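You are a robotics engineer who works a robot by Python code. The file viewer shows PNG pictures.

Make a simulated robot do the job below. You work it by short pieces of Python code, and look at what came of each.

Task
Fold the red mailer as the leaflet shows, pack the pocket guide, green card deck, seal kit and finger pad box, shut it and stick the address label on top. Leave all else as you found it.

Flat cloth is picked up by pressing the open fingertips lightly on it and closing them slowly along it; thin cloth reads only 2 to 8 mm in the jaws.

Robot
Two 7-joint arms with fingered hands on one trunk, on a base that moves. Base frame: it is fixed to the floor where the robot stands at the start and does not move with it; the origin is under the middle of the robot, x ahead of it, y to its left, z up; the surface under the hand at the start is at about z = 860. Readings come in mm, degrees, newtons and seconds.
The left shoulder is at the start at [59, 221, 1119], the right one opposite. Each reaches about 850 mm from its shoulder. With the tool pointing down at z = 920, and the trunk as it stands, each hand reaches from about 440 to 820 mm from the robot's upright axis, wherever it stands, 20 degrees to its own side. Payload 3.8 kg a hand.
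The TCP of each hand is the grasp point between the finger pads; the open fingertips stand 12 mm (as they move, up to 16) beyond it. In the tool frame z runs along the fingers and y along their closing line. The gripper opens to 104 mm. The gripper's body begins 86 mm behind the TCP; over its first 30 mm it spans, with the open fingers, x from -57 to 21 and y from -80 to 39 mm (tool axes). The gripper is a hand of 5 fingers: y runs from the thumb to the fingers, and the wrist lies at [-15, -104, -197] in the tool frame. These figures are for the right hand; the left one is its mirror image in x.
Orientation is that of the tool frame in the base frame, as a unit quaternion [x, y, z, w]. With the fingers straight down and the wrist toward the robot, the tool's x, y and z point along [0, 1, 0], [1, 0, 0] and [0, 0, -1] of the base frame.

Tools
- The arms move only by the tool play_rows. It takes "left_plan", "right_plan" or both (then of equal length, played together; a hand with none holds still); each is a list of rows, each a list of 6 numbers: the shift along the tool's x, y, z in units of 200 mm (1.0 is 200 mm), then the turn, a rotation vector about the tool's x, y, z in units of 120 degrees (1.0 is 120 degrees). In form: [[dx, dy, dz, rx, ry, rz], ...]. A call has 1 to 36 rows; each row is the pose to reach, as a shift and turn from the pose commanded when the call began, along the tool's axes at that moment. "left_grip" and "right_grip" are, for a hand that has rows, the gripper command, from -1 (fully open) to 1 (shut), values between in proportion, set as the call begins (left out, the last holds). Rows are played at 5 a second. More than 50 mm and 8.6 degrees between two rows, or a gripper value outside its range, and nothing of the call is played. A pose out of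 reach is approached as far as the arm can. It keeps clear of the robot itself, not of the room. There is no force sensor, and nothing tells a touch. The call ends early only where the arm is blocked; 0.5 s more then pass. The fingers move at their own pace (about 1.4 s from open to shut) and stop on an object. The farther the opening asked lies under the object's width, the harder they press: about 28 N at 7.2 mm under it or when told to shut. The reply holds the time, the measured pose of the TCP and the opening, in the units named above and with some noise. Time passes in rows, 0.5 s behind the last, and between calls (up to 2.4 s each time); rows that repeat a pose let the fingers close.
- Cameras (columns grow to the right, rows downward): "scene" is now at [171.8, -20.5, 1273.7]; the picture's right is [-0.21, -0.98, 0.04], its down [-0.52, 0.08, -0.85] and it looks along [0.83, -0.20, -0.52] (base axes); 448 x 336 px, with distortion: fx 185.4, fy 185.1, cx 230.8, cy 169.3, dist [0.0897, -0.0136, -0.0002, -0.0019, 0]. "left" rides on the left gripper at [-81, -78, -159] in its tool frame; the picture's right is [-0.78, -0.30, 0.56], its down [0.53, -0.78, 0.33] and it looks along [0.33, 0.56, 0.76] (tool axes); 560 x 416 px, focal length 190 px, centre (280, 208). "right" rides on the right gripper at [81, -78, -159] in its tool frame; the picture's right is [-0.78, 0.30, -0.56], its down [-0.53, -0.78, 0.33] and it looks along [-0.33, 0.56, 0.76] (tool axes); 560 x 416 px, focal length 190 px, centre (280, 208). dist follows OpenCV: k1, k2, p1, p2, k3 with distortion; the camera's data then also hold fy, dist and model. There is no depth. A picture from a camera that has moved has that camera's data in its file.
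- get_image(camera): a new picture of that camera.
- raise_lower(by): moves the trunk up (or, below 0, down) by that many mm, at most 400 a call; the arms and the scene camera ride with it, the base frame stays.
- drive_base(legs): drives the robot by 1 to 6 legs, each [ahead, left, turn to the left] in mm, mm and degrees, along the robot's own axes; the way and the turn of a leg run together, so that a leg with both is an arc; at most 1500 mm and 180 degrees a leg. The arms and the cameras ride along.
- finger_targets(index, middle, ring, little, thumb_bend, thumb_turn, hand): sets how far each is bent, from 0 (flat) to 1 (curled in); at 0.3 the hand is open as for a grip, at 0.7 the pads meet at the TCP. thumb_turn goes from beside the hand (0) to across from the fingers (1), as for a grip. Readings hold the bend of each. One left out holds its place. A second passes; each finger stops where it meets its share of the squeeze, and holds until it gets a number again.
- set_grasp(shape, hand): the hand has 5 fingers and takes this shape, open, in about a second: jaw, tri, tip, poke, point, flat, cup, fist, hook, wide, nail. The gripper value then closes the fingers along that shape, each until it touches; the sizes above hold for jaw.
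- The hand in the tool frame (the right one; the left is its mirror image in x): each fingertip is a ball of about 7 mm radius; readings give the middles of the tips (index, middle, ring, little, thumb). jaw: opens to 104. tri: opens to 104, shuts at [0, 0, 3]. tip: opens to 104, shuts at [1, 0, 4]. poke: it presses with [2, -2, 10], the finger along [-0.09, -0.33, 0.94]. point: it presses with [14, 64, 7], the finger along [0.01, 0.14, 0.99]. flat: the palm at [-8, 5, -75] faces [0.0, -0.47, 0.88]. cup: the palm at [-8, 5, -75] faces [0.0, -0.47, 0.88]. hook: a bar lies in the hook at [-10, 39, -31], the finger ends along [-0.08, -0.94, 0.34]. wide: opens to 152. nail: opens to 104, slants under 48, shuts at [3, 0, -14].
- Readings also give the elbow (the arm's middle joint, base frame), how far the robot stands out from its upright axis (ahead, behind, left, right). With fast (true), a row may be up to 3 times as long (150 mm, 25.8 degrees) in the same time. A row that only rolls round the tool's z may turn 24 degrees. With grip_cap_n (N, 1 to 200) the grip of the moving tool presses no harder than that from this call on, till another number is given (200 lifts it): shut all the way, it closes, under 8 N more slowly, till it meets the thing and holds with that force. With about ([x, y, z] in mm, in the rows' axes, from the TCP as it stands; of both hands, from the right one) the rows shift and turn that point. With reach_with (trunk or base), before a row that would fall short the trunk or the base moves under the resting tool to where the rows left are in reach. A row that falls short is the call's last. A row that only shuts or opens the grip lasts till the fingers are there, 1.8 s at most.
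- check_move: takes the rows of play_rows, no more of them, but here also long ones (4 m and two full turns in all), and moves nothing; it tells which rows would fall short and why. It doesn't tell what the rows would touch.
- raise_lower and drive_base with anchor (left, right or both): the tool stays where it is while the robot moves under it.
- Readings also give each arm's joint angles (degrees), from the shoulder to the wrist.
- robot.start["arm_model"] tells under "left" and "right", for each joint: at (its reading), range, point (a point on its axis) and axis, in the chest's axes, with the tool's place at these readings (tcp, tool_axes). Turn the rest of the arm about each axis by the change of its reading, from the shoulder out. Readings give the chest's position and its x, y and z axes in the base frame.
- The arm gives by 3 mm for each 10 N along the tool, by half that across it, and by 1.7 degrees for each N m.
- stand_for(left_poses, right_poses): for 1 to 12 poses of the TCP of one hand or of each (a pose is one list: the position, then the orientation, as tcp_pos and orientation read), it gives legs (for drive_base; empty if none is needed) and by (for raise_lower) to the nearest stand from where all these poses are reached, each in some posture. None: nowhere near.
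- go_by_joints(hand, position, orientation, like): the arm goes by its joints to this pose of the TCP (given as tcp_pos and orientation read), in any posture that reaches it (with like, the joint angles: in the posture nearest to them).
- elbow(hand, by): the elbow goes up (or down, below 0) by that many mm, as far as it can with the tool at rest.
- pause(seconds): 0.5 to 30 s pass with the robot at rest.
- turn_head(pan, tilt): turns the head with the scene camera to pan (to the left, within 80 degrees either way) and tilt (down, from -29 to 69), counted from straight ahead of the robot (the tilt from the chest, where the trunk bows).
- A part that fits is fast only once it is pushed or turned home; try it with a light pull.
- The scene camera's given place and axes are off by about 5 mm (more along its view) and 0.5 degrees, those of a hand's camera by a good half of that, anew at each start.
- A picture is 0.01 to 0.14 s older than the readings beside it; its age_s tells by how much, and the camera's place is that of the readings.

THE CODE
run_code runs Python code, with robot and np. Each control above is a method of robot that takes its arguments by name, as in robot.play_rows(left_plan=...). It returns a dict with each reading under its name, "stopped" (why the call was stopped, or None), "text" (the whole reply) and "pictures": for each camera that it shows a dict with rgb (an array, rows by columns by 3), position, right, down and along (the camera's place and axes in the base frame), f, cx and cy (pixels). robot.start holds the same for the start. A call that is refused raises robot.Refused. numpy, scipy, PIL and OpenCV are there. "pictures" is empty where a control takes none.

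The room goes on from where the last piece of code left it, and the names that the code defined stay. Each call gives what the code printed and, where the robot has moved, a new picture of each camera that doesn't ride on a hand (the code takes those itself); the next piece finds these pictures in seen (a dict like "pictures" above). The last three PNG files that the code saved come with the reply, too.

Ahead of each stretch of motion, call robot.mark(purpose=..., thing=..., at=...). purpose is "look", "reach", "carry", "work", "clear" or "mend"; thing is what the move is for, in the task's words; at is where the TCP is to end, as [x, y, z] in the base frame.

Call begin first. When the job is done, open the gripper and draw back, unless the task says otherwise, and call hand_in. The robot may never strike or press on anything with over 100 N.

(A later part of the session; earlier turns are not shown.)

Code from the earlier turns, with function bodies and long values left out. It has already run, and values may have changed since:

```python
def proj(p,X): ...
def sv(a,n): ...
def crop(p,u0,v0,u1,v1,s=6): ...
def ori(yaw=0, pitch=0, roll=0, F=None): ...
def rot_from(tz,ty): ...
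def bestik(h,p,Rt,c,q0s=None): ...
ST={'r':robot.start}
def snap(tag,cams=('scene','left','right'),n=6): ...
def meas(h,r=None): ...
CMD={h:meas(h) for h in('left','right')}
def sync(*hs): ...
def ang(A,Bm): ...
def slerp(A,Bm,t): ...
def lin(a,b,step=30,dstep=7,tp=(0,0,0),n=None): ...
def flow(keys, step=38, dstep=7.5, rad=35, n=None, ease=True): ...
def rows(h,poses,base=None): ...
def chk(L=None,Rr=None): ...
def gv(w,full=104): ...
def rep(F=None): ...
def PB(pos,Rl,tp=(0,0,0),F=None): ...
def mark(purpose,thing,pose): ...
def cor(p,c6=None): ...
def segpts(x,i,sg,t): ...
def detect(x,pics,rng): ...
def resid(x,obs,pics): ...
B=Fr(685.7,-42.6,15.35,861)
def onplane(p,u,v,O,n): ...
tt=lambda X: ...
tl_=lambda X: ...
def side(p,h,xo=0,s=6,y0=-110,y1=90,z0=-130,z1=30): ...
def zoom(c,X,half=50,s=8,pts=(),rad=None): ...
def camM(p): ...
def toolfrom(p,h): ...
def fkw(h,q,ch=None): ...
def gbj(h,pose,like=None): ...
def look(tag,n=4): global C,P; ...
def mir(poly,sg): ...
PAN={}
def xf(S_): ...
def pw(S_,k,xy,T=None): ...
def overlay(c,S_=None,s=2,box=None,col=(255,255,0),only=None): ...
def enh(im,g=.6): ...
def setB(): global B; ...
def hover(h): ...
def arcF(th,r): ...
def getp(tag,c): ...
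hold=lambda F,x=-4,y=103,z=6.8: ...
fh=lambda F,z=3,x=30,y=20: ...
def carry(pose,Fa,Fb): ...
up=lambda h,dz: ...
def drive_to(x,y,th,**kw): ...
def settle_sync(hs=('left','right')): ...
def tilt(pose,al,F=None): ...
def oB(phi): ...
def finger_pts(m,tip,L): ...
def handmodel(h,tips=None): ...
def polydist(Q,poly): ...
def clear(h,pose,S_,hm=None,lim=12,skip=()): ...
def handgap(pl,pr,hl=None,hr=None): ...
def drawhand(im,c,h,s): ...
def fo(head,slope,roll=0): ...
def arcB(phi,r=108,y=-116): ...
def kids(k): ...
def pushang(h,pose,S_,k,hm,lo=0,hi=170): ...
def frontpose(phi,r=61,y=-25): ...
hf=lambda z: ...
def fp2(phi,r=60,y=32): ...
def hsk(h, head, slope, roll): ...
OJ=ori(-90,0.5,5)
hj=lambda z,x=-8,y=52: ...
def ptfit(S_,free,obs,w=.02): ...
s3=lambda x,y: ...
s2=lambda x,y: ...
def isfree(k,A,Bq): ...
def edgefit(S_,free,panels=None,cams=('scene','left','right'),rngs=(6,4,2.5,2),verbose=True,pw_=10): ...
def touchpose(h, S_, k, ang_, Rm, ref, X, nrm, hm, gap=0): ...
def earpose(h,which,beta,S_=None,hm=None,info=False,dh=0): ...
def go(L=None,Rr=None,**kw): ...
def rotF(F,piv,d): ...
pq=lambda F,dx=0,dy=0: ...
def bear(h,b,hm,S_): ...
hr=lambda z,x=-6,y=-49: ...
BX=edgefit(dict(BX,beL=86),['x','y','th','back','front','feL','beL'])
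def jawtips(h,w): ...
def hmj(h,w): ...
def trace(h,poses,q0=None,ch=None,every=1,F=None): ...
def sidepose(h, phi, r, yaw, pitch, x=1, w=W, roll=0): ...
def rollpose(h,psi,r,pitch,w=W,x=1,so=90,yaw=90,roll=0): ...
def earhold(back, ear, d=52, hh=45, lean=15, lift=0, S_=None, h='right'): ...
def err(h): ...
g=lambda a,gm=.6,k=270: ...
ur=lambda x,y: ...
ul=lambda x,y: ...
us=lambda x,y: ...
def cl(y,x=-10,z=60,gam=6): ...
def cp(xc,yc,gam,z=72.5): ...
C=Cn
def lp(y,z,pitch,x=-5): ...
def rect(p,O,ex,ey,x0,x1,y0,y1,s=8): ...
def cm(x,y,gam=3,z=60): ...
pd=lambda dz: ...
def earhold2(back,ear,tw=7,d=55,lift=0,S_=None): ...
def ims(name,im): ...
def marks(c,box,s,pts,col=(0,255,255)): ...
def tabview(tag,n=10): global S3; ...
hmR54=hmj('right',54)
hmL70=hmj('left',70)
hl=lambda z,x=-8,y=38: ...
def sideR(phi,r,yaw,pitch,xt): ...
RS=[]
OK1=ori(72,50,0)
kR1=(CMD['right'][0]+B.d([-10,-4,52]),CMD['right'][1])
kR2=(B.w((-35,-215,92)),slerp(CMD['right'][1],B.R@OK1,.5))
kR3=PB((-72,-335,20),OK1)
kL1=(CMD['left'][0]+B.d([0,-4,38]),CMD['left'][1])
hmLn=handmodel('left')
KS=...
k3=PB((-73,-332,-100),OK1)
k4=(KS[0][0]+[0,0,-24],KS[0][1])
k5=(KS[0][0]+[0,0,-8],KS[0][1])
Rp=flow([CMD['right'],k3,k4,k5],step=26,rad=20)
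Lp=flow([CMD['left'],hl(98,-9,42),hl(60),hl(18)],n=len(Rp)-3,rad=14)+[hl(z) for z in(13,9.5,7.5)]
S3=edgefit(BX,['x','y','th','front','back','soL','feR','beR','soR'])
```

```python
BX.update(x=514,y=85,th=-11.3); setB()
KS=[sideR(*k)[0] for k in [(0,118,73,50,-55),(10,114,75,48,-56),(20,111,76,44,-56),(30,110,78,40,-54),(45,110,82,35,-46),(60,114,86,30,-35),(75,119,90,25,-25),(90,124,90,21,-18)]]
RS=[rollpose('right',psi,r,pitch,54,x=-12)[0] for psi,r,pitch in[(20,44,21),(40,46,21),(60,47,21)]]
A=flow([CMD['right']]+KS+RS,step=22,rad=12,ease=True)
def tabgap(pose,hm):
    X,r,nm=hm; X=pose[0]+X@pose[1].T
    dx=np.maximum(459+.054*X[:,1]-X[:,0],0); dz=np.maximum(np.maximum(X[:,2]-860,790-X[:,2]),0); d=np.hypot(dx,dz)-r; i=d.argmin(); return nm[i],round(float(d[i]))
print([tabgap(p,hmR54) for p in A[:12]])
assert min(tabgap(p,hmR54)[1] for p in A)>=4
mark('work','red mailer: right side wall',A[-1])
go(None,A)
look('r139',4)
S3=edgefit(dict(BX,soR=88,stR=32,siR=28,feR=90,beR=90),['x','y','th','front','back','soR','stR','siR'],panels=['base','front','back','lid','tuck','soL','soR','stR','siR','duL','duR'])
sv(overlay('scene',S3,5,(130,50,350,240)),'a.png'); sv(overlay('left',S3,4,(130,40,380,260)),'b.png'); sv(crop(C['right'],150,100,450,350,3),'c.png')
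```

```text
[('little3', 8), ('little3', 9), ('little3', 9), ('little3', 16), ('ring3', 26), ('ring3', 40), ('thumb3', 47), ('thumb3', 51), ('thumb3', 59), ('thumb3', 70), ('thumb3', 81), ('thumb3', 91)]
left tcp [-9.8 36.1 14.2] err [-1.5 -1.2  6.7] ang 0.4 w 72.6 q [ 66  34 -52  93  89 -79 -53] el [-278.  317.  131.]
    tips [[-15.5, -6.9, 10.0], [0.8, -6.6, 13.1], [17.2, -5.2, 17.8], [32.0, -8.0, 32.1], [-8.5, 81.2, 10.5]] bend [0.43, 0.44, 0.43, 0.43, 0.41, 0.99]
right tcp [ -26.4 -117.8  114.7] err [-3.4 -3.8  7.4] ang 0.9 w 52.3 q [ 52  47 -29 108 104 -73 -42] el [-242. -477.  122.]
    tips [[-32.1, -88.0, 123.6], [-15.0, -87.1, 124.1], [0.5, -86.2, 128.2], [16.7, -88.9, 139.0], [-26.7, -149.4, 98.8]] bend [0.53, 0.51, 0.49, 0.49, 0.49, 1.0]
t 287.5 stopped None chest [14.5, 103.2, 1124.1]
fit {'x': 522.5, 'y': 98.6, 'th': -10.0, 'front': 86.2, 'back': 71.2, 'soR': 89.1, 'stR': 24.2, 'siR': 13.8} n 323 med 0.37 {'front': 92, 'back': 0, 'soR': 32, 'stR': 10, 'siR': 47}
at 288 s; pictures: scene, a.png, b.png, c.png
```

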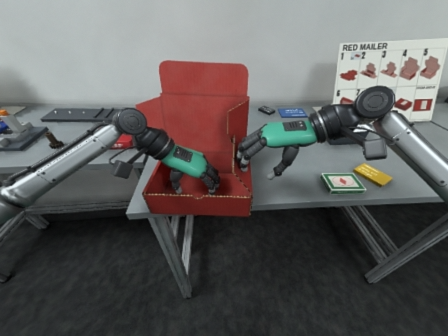

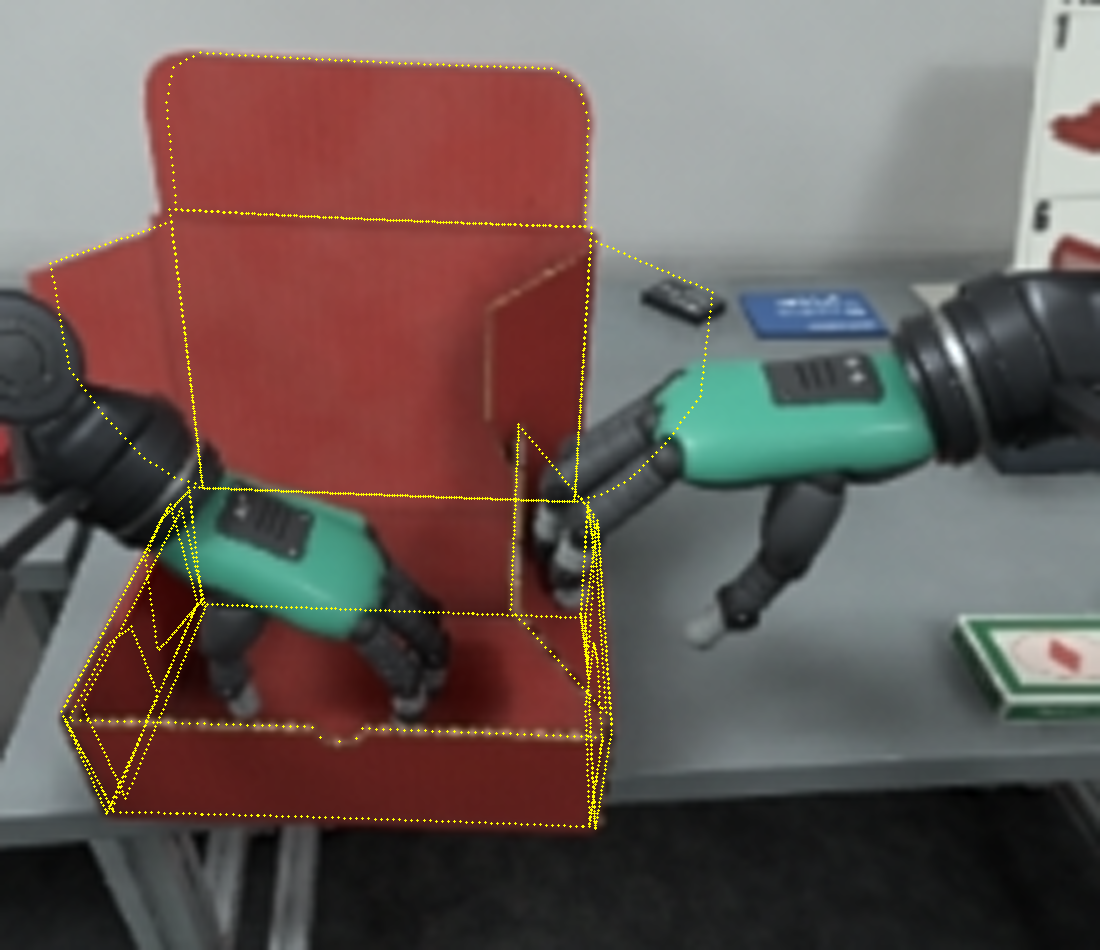

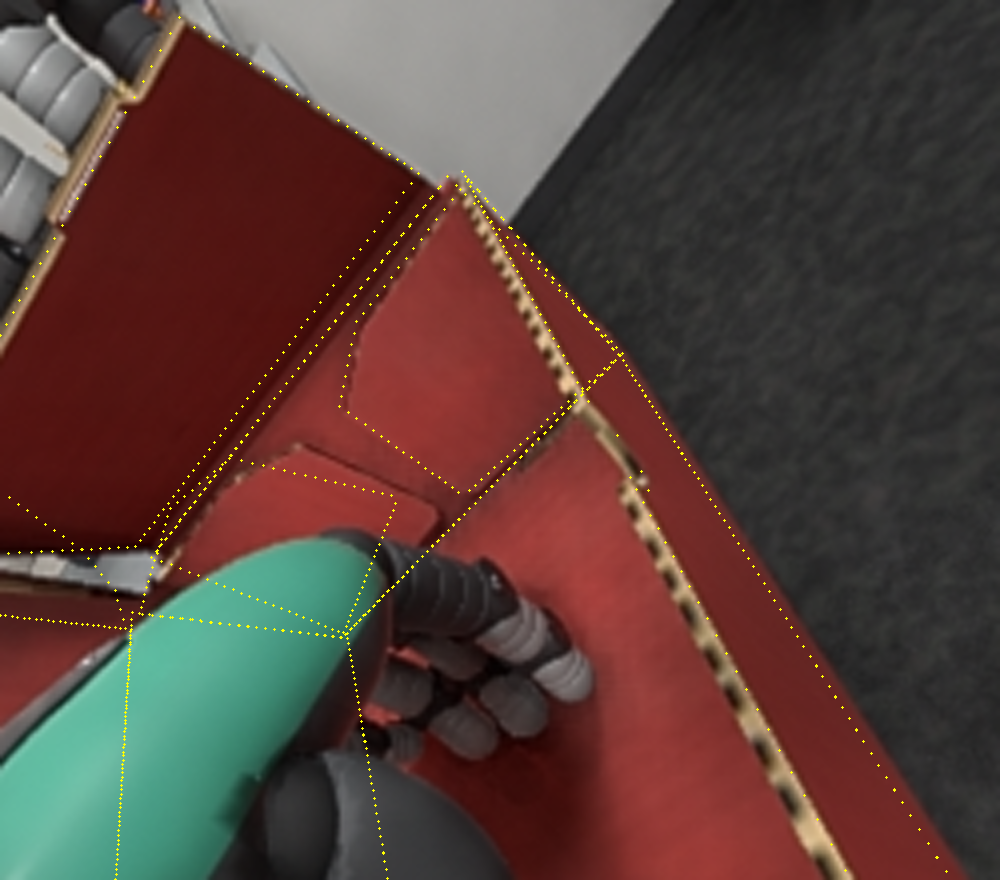

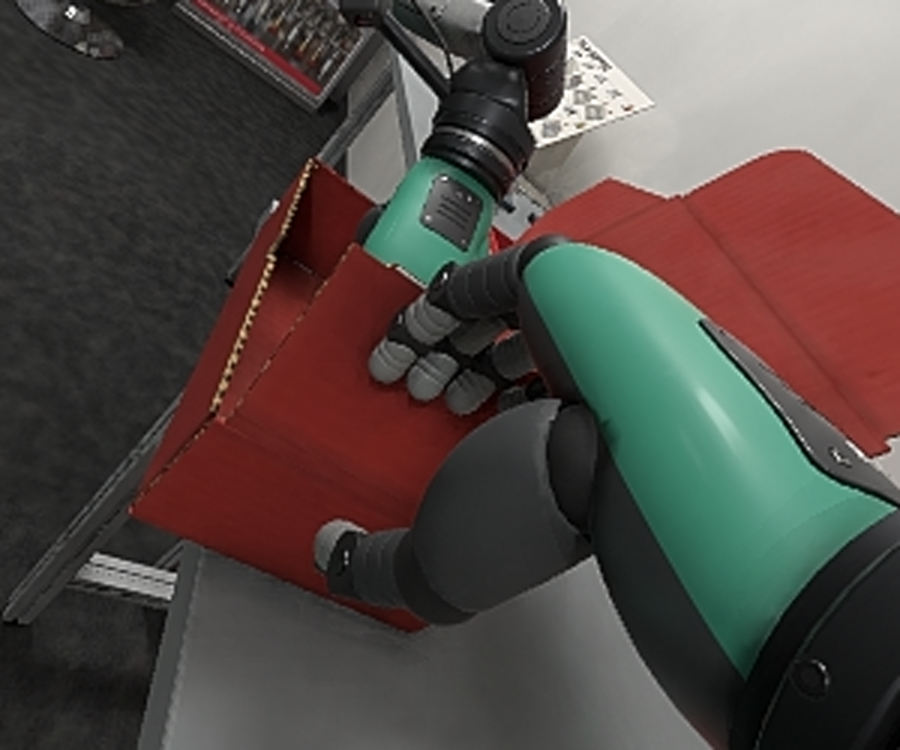

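```python
look('r140',8)
best=None
for bk,ld in[(80,0),(88,-8),(76,0),(84,-10)]:
    S4=edgefit(dict(BX,x=521,y=98.6,th=-9,back=bk,lid=ld,soR=89,stR=24,siR=14,duR=105,feR=90,beR=90),['x','y','th','z','ry','front','back','lid','soR','stR','siR','duR','duL'],panels=['base','front','back','lid','tuck','soL','soR','stR','siR','duL','duR','beR'],rngs=(8,5,3,2))
    if bk==80: S3=S4
sv(np.hstack([g(crop(C['scene'],130,50,280,225,5),.8),overlay('scene',S3,5,(130,50,280,225))]),'a.png'); sv(overlay('left',S3,2.5,(0,0,420,330)),'b.png'); sv(overlay('right',S3,2.5,(150,60,560,380)),'c.png')
```

```text
fit {'x': 519.6, 'y': 97.8, 'th': -9.6, 'z': 862.3, 'ry': 1.1, 'front': 86.3, 'back': 82.8, 'lid': -6.5, 'soR': 91.3, 'stR': 9.1, 'siR': 27.1, 'duR': 227.3, 'duL': 3.5} n 436 med 0.31 {'front': 101, 'back': 0, 'lid': 32, 'soR': 37, 'stR': 10, 'siR': 42, 'duL': 28, 'duR': 25}
fit {'x': 519.7, 'y': 97.9, 'th': -9.5, 'z': 862.4, 'ry': 1.1, 'front': 86.3, 'back': 83.3, 'lid': -7.3, 'soR': 90.0, 'stR': 23.7, 'siR': 13.5, 'duR': 366.0, 'duL': 3.0} n 403 med 0.29 {'front': 97, 'back': 2, 'lid': 32, 'soR': 37, 'stR': 9, 'siR': 41, 'duL': 28, 'duR': 0}
fit {'x': 519.7, 'y': 98.0, 'th': -9.6, 'z': 862.3, 'ry': 1.2, 'front': 86.3, 'back': 82.3, 'lid': -5.9, 'soR': 91.0, 'stR': 9.9, 'siR': 26.5, 'duR': 206.0, 'duL': 3.9} n 432 med 0.32 {'front': 100, 'back': 0, 'lid': 32, 'soR': 36, 'stR': 10, 'siR': 42, 'duL': 28, 'duR': 26}
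fit {'x': 519.7, 'y': 98.1, 'th': -9.6, 'z': 862.3, 'ry': 1.2, 'front': 86.3, 'back': 82.3, 'lid': -5.9, 'soR': 91.0, 'stR': 10.0, 'siR': 26.4, 'duR': 206.5, 'duL': 3.8} n 432 med 0.32 {'front': 100, 'back': 0, 'lid': 32, 'soR': 36, 'stR': 10, 'siR': 42, 'duL': 28, 'duR': 26}
at 288 s; pictures: a.png, b.png, c.png
```

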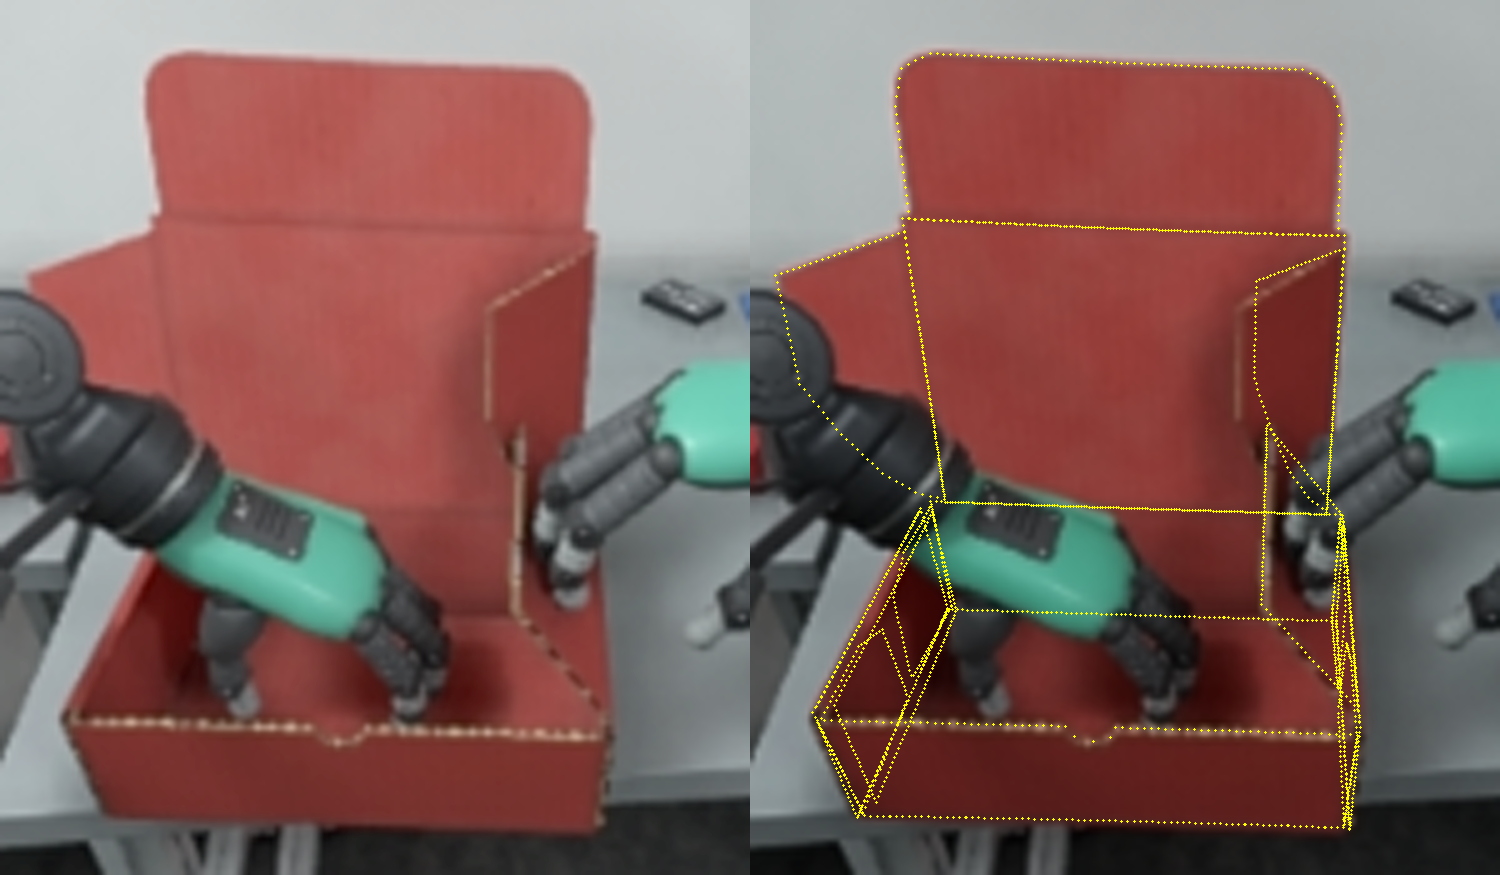

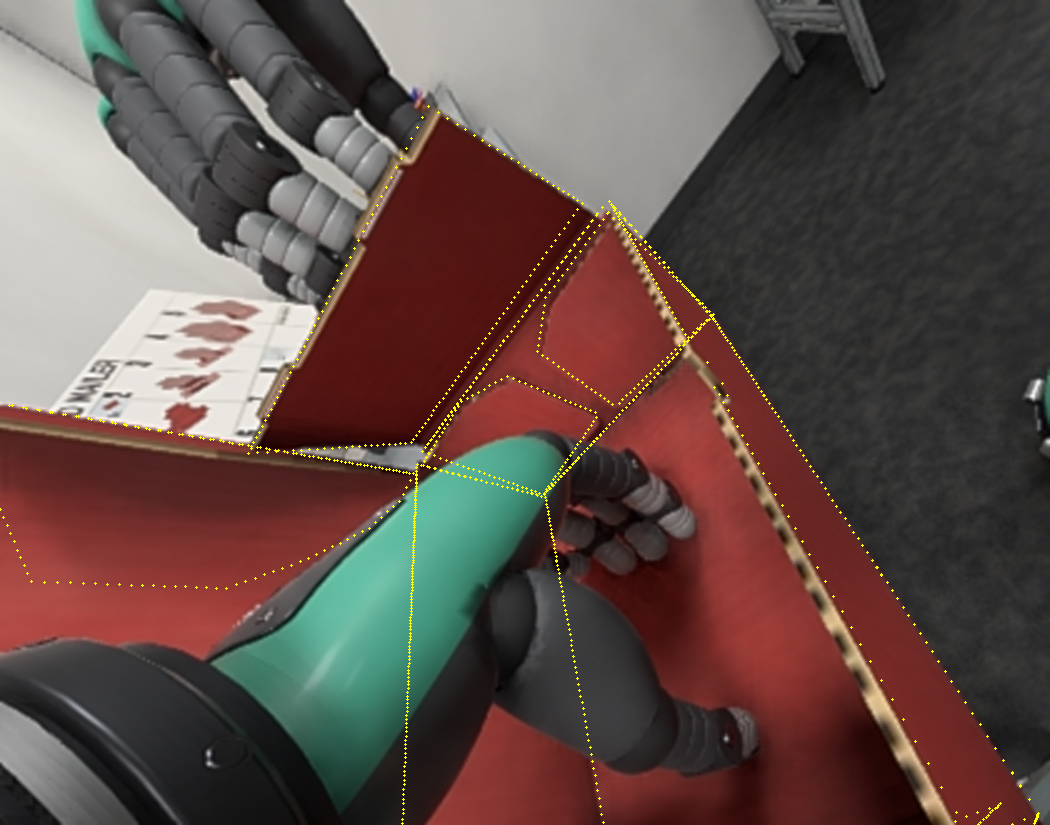

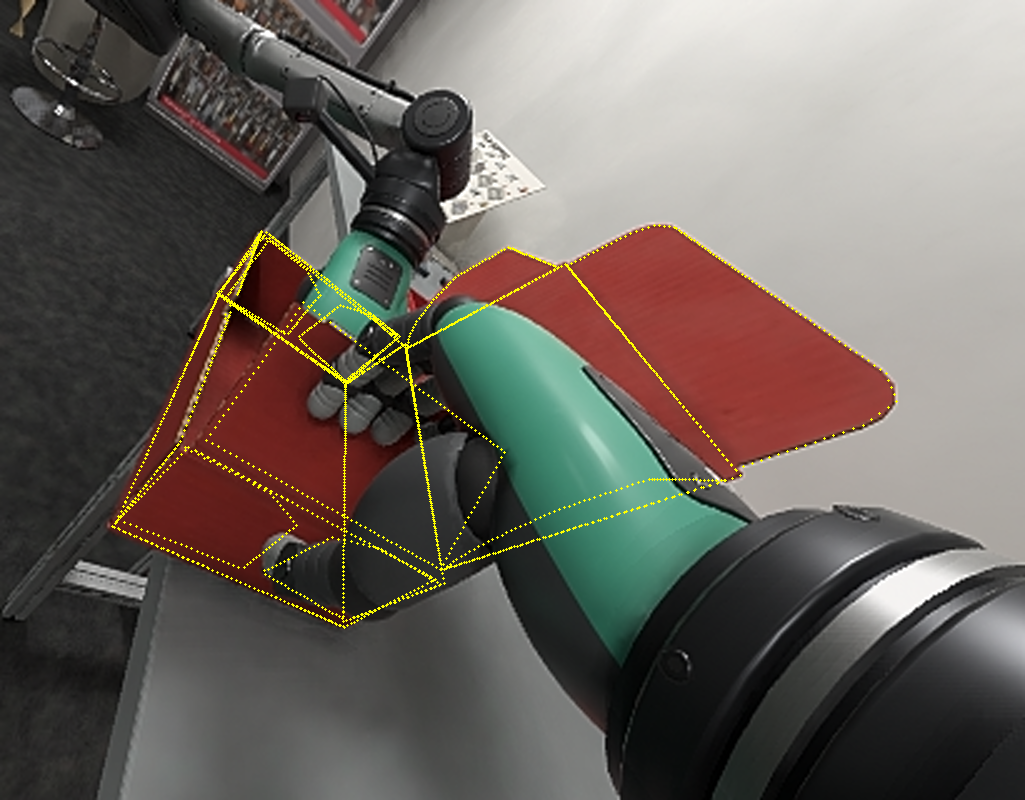

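```python
S3.update(soR=90,stR=22,siR=15)
for du in (110,120,130,140,150,160):
    S_=dict(S3,duR=du)
    X=np.array([pw(S_,'duR',np.array(p,float)) for p in [(271,-175),(217,-175)]])
    cor_=pw(S_,'siR',np.array([70.8,-275.8])); T=xf(S_)['duR']
    print(du,((proj(C['scene'],X)-[130,50]+.5)*5).round().tolist(),((proj(C['left'],X)+.5)*2.5).round().tolist(),'corner in flap',((cor_-T[1])@T[0]).round(1))
sv(np.hstack([g(crop(C['scene'],210,85,270,175,10),.8),overlay('scene',dict(S3,duR=130),10,(210,85,270,175),only=['duR','siR','lid'])]),'a.png')
sv(overlay('left',dict(S3,duR=130),5,(0,110,220,260),only=['duR','siR','lid']),'b.png')
sv(g(crop(C['right'],235,140,300,210,12),.6),'c.png')
```

```text
110 [[550.0, 319.0], [545.0, 435.0]] [[-22.0, 296.0], [239.0, 361.0]] corner in flap [ 211.8 -150.1   22.8]
120 [[527.0, 317.0], [524.0, 431.0]] [[-38.0, 330.0], [231.0, 389.0]] corner in flap [ 211.8 -153.4   15.4]
130 [[507.0, 313.0], [505.0, 427.0]] [[-50.0, 368.0], [225.0, 420.0]] corner in flap [ 211.8 -155.4    7.6]
140 [[491.0, 310.0], [489.0, 421.0]] [[-58.0, 409.0], [219.0, 453.0]] corner in flap [ 211.8 -156.1   -0.5]
150 [[478.0, 306.0], [477.0, 416.0]] [[-61.0, 450.0], [214.0, 485.0]] corner in flap [ 211.8 -155.3   -8.6]
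160 [[469.0, 302.0], [469.0, 410.0]] [[-59.0, 488.0], [211.0, 515.0]] corner in flap [ 211.8 -153.1  -16.4]
at 288 s; pictures: a.png, b.png, c.png
```

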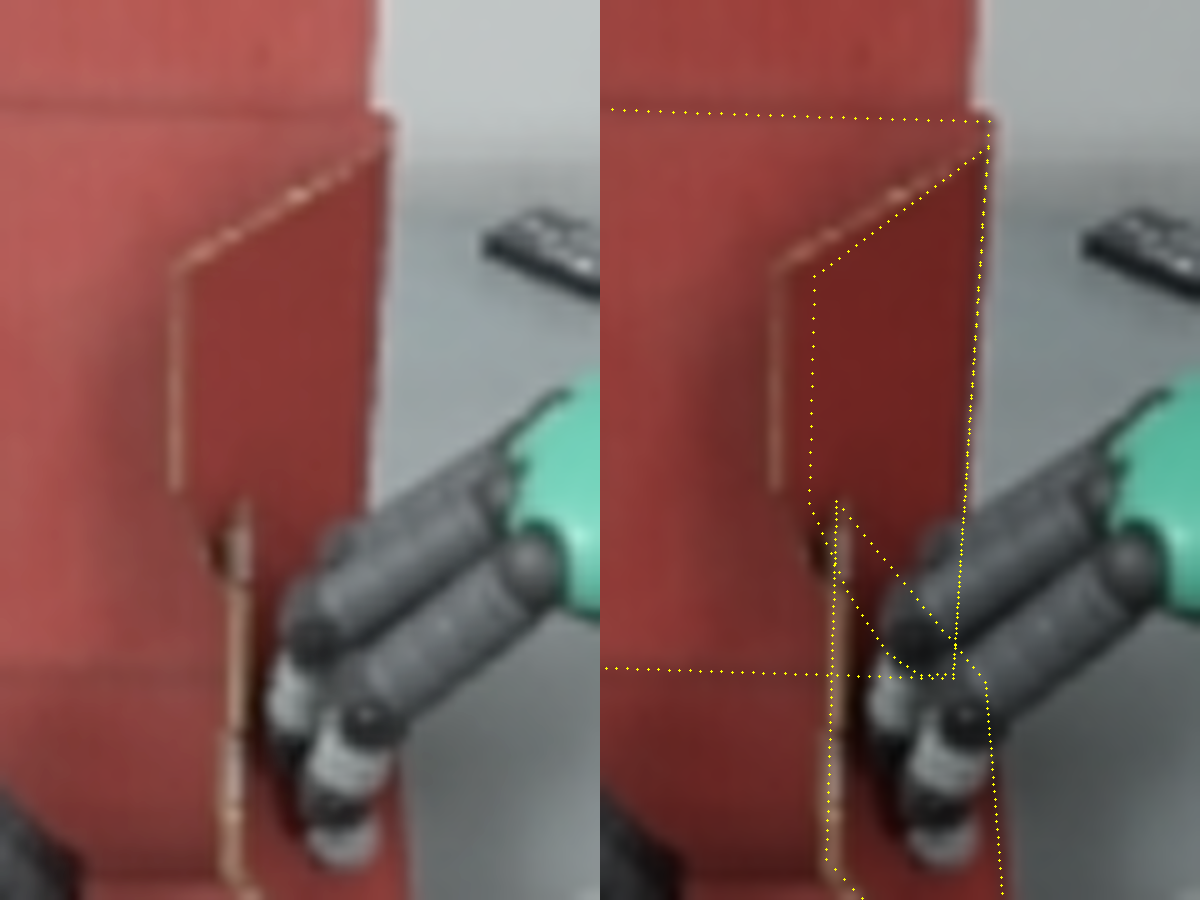

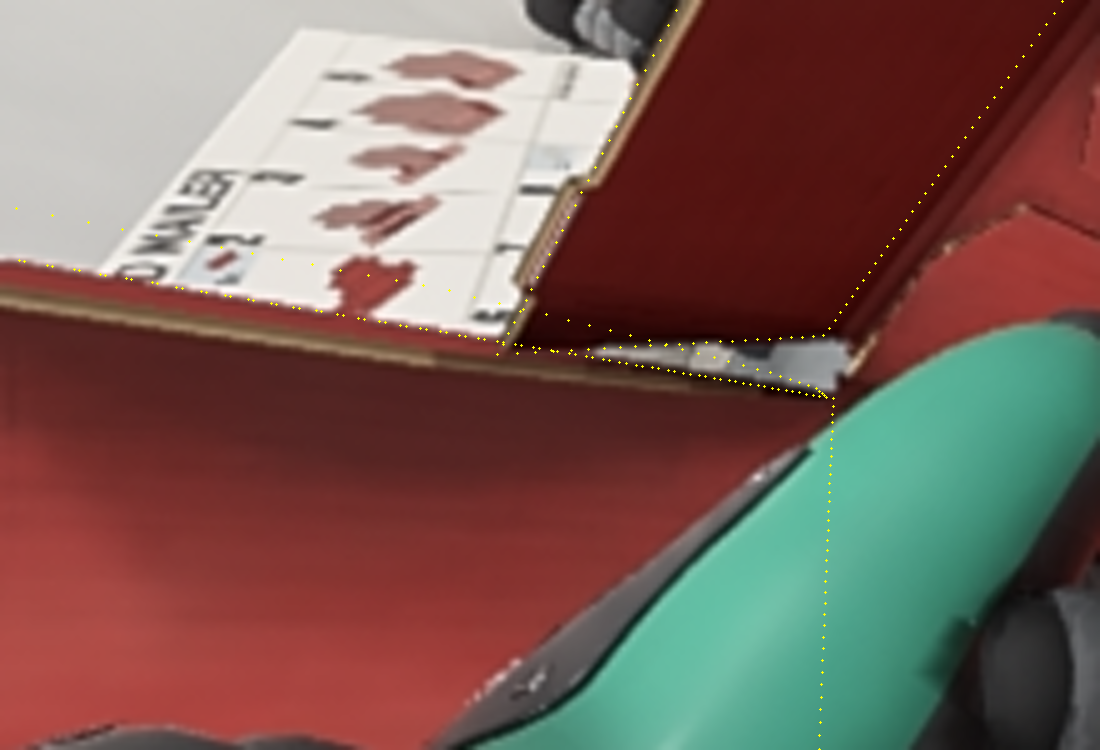

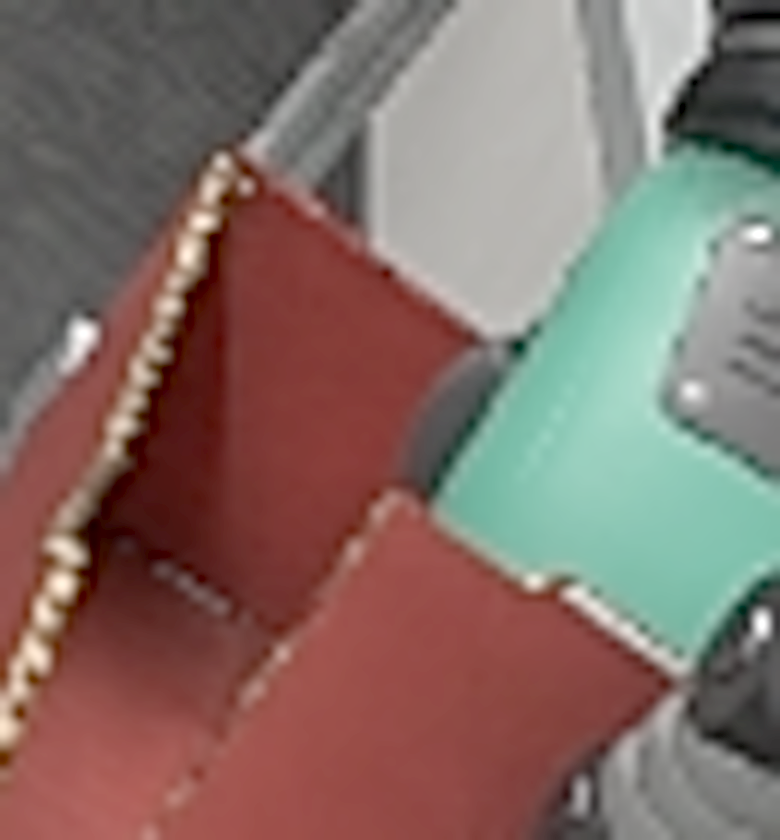

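```python
mark('mend','red mailer: right inner panel',CMD['right'])
r=robot.pause(seconds=3); ST['r']=r; rep()
look('r141',8)
def dfit(S0):
    return edgefit(S0,['x','y','th','z','ry','front','back','lid','siR','duL'],panels=['base','front','back','lid','tuck','soL','soR','siR','duL','beR'],rngs=(5,3,2))
S4=dfit(dict(S3,duR=141))
sv(np.hstack([g(crop(C['scene'],210,85,270,175,10),.8),overlay('scene',S4,10,(210,85,270,175),only=['duR','siR','lid'])]),'a.png')
sv(overlay('left',S4,5,(0,110,220,260),only=['duR','siR','lid']),'b.png')
```

```text
left tcp [-9.4 35.1 15.4] err [-1.1 -2.2  7.9] ang 0.4 w 62.2 q [ 66  34 -52  93  89 -79 -53] el [-277.  319.  129.]
    tips [[-15.1, -4.2, 11.3], [1.2, -5.9, 13.1], [17.6, -6.2, 19.0], [32.4, -8.9, 33.3], [-8.0, 72.5, 12.8]] bend [0.45, 0.44, 0.43, 0.43, 0.48, 1.0]
right tcp [ -26.4 -114.6  109.7] err [-3.4 -0.6  2.4] ang 0.4 w 53.8 q [ 52  47 -30 108 103 -73 -42] el [-241. -473.  119.]
    tips [[-32.4, -82.2, 118.3], [-14.7, -81.3, 118.3], [0.4, -82.7, 122.8], [16.7, -85.2, 133.6], [-26.4, -146.4, 94.1]] bend [0.5, 0.49, 0.49, 0.49, 0.49, 1.0]
t 290.5 stopped None chest [15.4, 104.1, 1124.5]
fit {'x': 523.0, 'y': 110.2, 'th': -10.5, 'z': 862.1, 'ry': 0.4, 'front': 87.8, 'back': 85.1, 'lid': -10.9, 'siR': 11.1, 'duL': 1.1} n 409 med 0.25 {'front': 97, 'back': 0, 'lid': 28, 'siR': 56, 'duL': 26}
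at 291 s; pictures: scene, a.png, b.png
```

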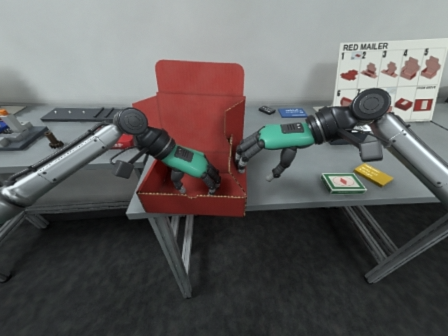

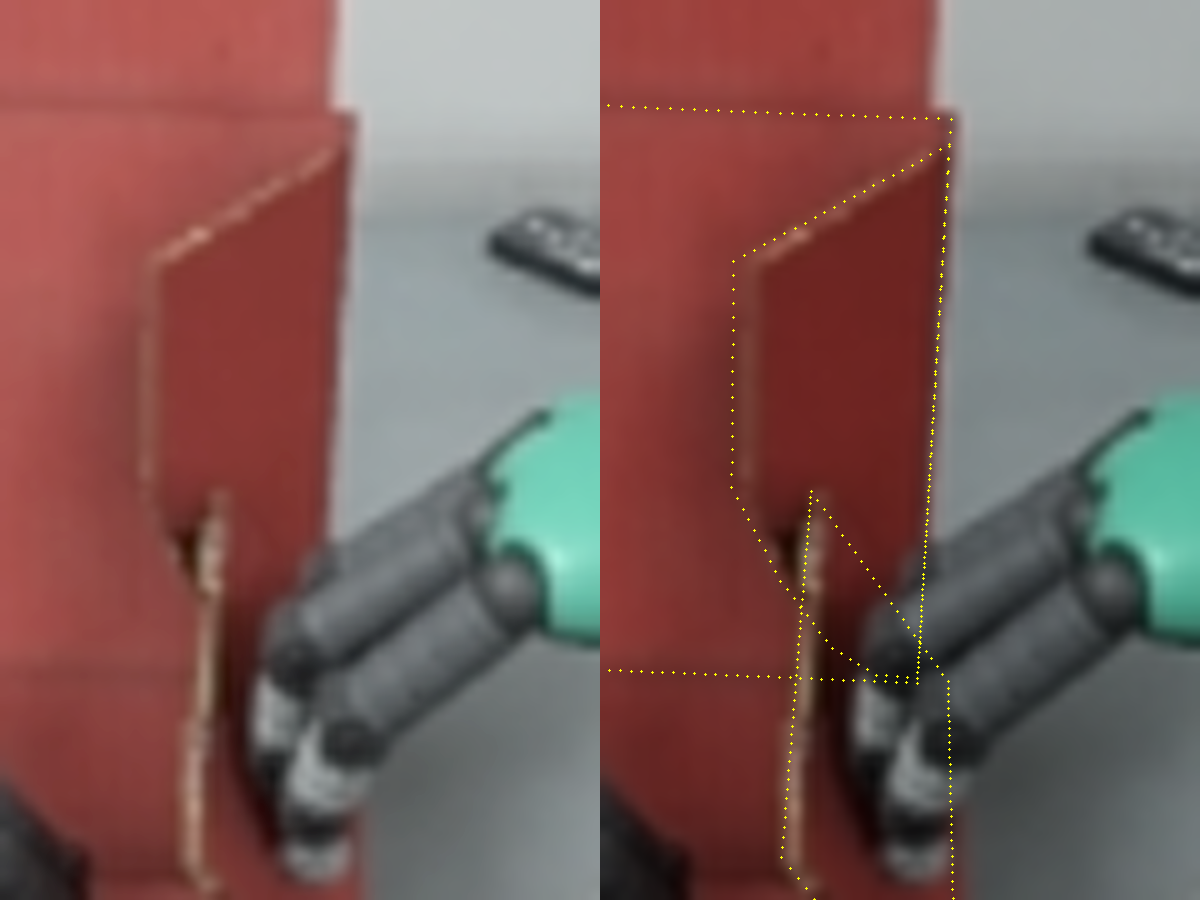

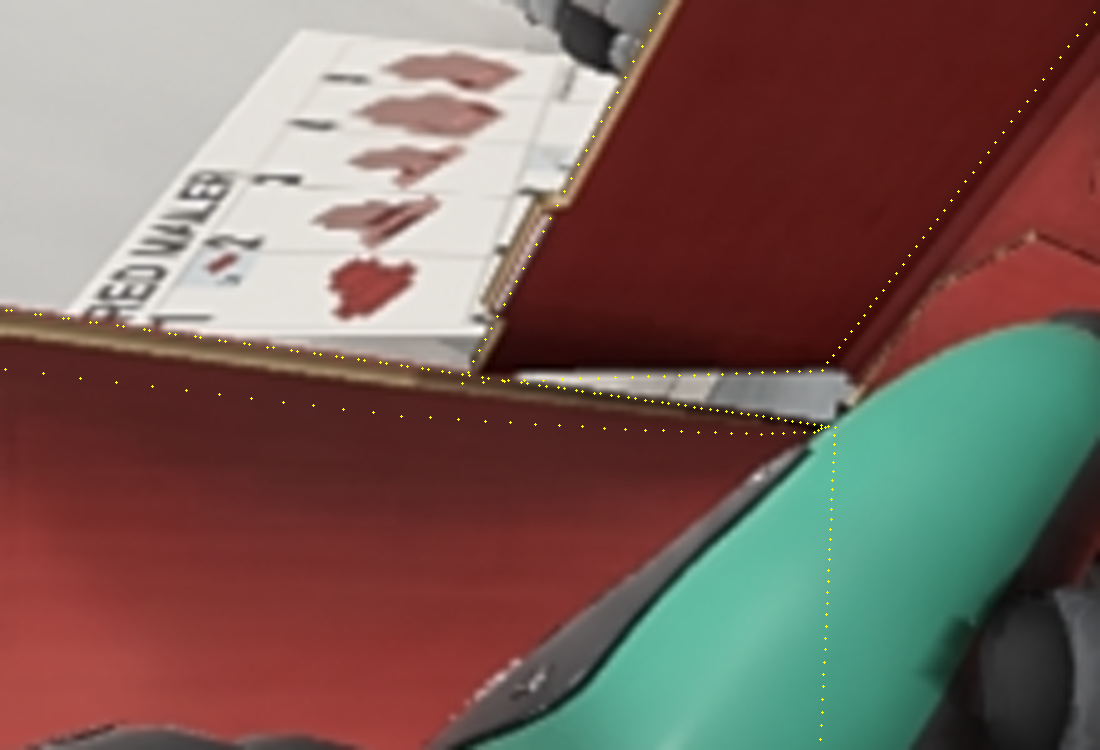

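```python
S4['duR']=135
def edgepts(S_,k,n=1.5):
    poly=np.array(PAN[k][3]+PAN[k][3][:1],float); out=[]
    for A_,B_ in zip(poly[:-1],poly[1:]): out.append(np.linspace(A_,B_,max(2,int(np.linalg.norm(A_-B_)/n))))
    return pw(S_,k,np.vstack(out))
def crosses(S_,k1,k2,th=2.5):
    T=xf(S_)[k2]; Q=(edgepts(S_,k1)-T[1])@T[0]; d=polydist(Q,PAN[k2][3]); i=d.argmin(); return d[i],Q[i]
for du in (135,110,95):
  print('du',du)
  for psi in (0,10,20,33,40,45,50,55,60,65,70,75,80,85,90):
    res=None
    for ld in np.arange(-80,1,1.):
        S_=dict(S4,back=86,lid=ld,duR=du,soR=90,stR=psi*.55,siR=psi*.45)
        d,q=crosses(S_,'siR','duR')
        if d<2.5: res=(ld,q[:2].round().tolist());break
    print('  ',psi,res)
```

```text
du 135
   0 None
   10 None
   20 (np.float64(-4.0), [225.0, -135.0])
   33 (np.float64(-19.0), [210.0, -157.0])
   40 (np.float64(-28.0), [197.0, -164.0])
   45 (np.float64(-32.0), [181.0, -154.0])
   50 (np.float64(-35.0), [171.0, -146.0])
   55 (np.float64(-37.0), [166.0, -143.0])
   60 (np.float64(-37.0), [161.0, -136.0])
   65 (np.float64(-36.0), [158.0, -132.0])
   70 (np.float64(-36.0), [156.0, -128.0])
   75 (np.float64(-35.0), [154.0, -126.0])
   80 (np.float64(-31.0), [154.0, -126.0])
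   85 (np.float64(-26.0), [153.0, -123.0])
   90 (np.float64(-21.0), [153.0, -122.0])
du 110
   0 None
   10 (np.float64(-2.0), [229.0, -128.0])
   20 (np.float64(-33.0), [206.0, -166.0])
   33 (np.float64(-46.0), [167.0, -143.0])
   40 (np.float64(-47.0), [161.0, -137.0])
   45 (np.float64(-46.0), [159.0, -133.0])
   50 (np.float64(-46.0), [156.0, -130.0])
   55 (np.float64(-46.0), [155.0, -127.0])
   60 (np.float64(-45.0), [154.0, -126.0])
   65 (np.float64(-42.0), [154.0, -125.0])
   70 (np.float64(-39.0), [153.0, -123.0])
   75 (np.float64(-36.0), [153.0, -122.0])
   80 (np.float64(-33.0), [152.0, -121.0])
   85 (np.float64(-29.0), [152.0, -120.0])
   90 (np.float64(-25.0), [152.0, -120.0])
du 95
   0 None
   10 (np.float64(-38.0), [198.0, -165.0])
   20 (np.float64(-48.0), [166.0, -143.0])
   33 (np.float64(-48.0), [158.0, -132.0])
   40 (np.float64(-48.0), [156.0, -129.0])
   45 (np.float64(-48.0), [155.0, -128.0])
   50 (np.float64(-47.0), [154.0, -126.0])
   55 (np.float64(-45.0), [154.0, -125.0])
   60 (np.float64(-42.0), [153.0, -124.0])
   65 (np.float64(-40.0), [153.0, -123.0])
   70 (np.float64(-37.0), [153.0, -122.0])
   75 (np.float64(-34.0), [153.0, -121.0])
   80 (np.float64(-32.0), [152.0, -121.0])
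   85 (np.float64(-29.0), [152.0, -120.0])
   90 (np.float64(-26.0), [152.0, -119.0])
at 291 s; pictures: none, as the robot has not moved
```

```python
BX.update({k:S4[k] for k in('x','y','th','back','lid')}); BX.update(z=862,ry=0,rx=0,front=88,duR=110,soR=70,stR=10,siR=8,feR=90,beR=90); setB()
print(B.l(CMD['right'][0]),B.l(CMD['left'][0]))
Rm=CMD['right'][1]
k1=(B.w((-30,-168,122)),Rm); k2=(B.w((-28,-215,128)),Rm); k3=PB((-15,-222,200),ori(90,17,0))
A=flow([CMD['right'],k1,k2,k3],step=24,rad=22)
mark('mend','red mailer: right dust flap',k3)
go(None,A)
look('r142',6)
sv(overlay('scene',BX,5,(130,50,350,240),only=['base','lid','duR','siR','soR']),'a.png'); sv(crop(C['left'],0,0,420,330,2.5),'b.png'); sv(crop(C['right'],100,60,560,416,2.5),'c.png')
```

```text
[ -28.8 -140.1  107.3] [-12.   11.    7.5]
left tcp [-13.    9.4  15.3] err [-1.  -1.6  7.8] ang 0.4 w 63.0 q [ 66  34 -52  93  89 -79 -53] el [-281.  292.  133.]
    tips [[-19.3, -30.9, 10.4], [-3.1, -31.8, 13.0], [13.4, -32.3, 18.9], [28.2, -35.3, 33.2], [-12.6, 47.5, 13.2]] bend [0.45, 0.44, 0.43, 0.43, 0.48, 1.0]
right tcp [ -16.6 -221.8  200.5] err [-1.6  0.2  0.5] ang 0.4 w 54.1 q [ 64  51 -25 100 112 -88 -41] el [-238. -511.  171.]
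    tips [[-22.3, -187.8, 206.7], [-4.6, -188.1, 206.7], [10.5, -189.3, 211.3], [26.8, -191.2, 222.2], [-16.9, -254.7, 187.2]] bend [0.49, 0.49, 0.49, 0.49, 0.49, 1.0]
t 292.6 stopped None chest [17.1, 104.4, 1125.7]
at 293 s; pictures: scene, a.png, b.png, c.png
```

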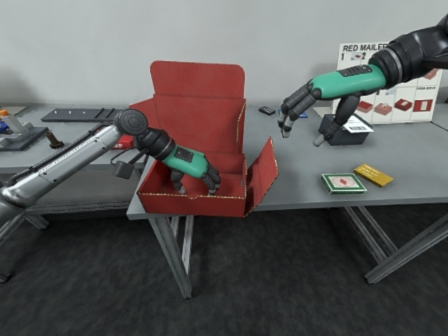

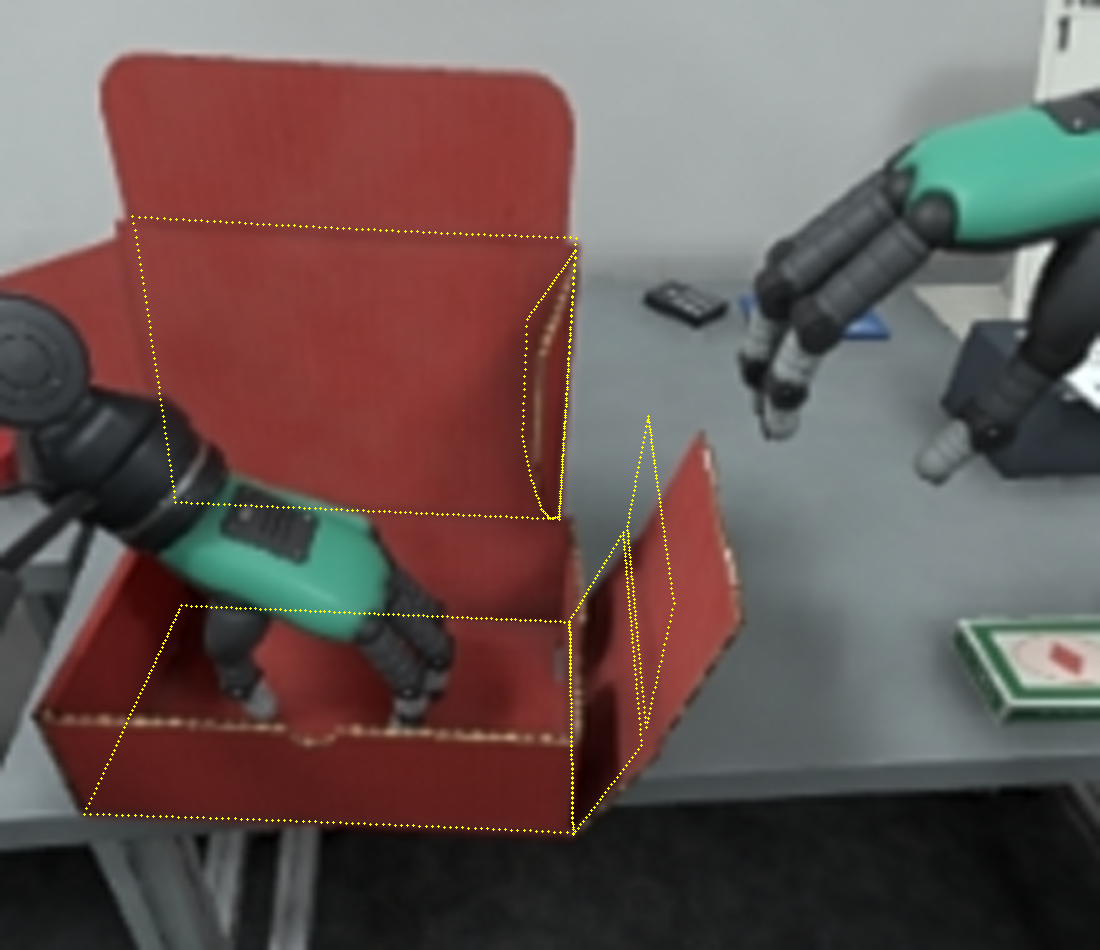

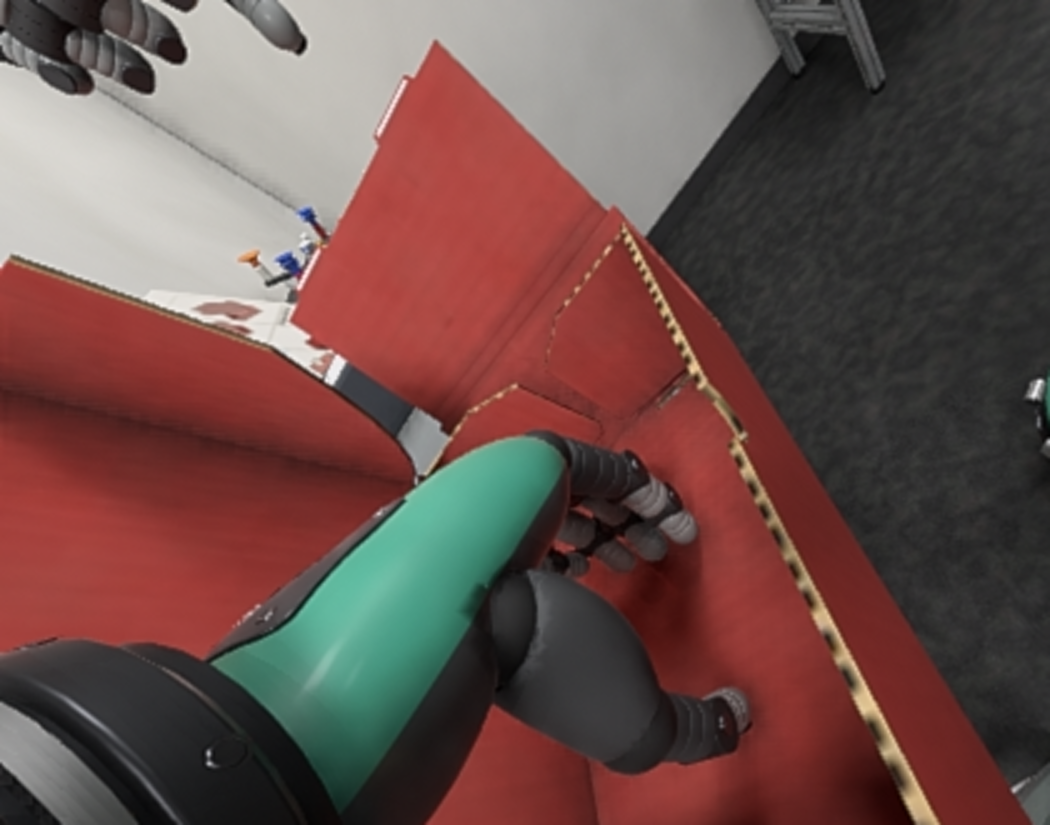

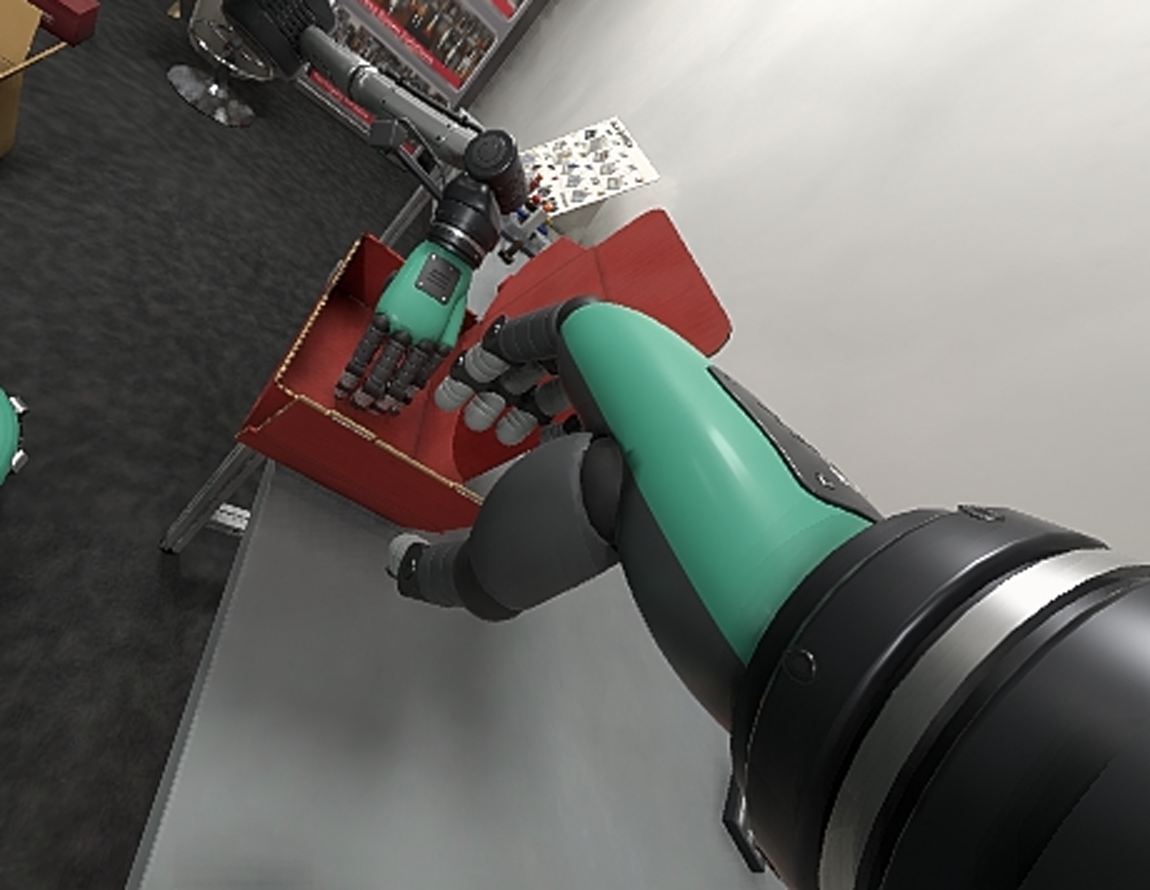

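```python
S3=edgefit(dict(BX,back=88,lid=-6,duR=100,soR=64,stR=5,siR=4),['x','y','th','front','back','lid','soR','siR','duR','duL','beR','feR'],panels=['base','front','back','lid','tuck','soL','soR','siR','duL','duR','beR','feR'],rngs=(8,5,3,2),pw_=6)
sv(overlay('scene',S3,5,(130,50,350,240),only=['base','lid','tuck','duR','siR','soR','back']),'a.png'); sv(overlay('left',S3,2.5,(0,0,420,330),only=['base','lid','tuck','duR','siR','soR','back','beR']),'b.png')
```

```text
fit {'x': 525.6, 'y': 110.2, 'th': -10.7, 'front': 86.7, 'back': 86.9, 'lid': -3.9, 'soR': 62.0, 'siR': 7.8, 'duR': 175.8, 'duL': 2.1, 'beR': 85.2, 'feR': 95.9} n 493 med 0.42 {'front': 76, 'back': 14, 'lid': 32, 'soR': 40, 'siR': 84, 'duL': 27, 'duR': 26, 'beR': 30, 'feR': 19}
at 293 s; pictures: a.png, b.png
```

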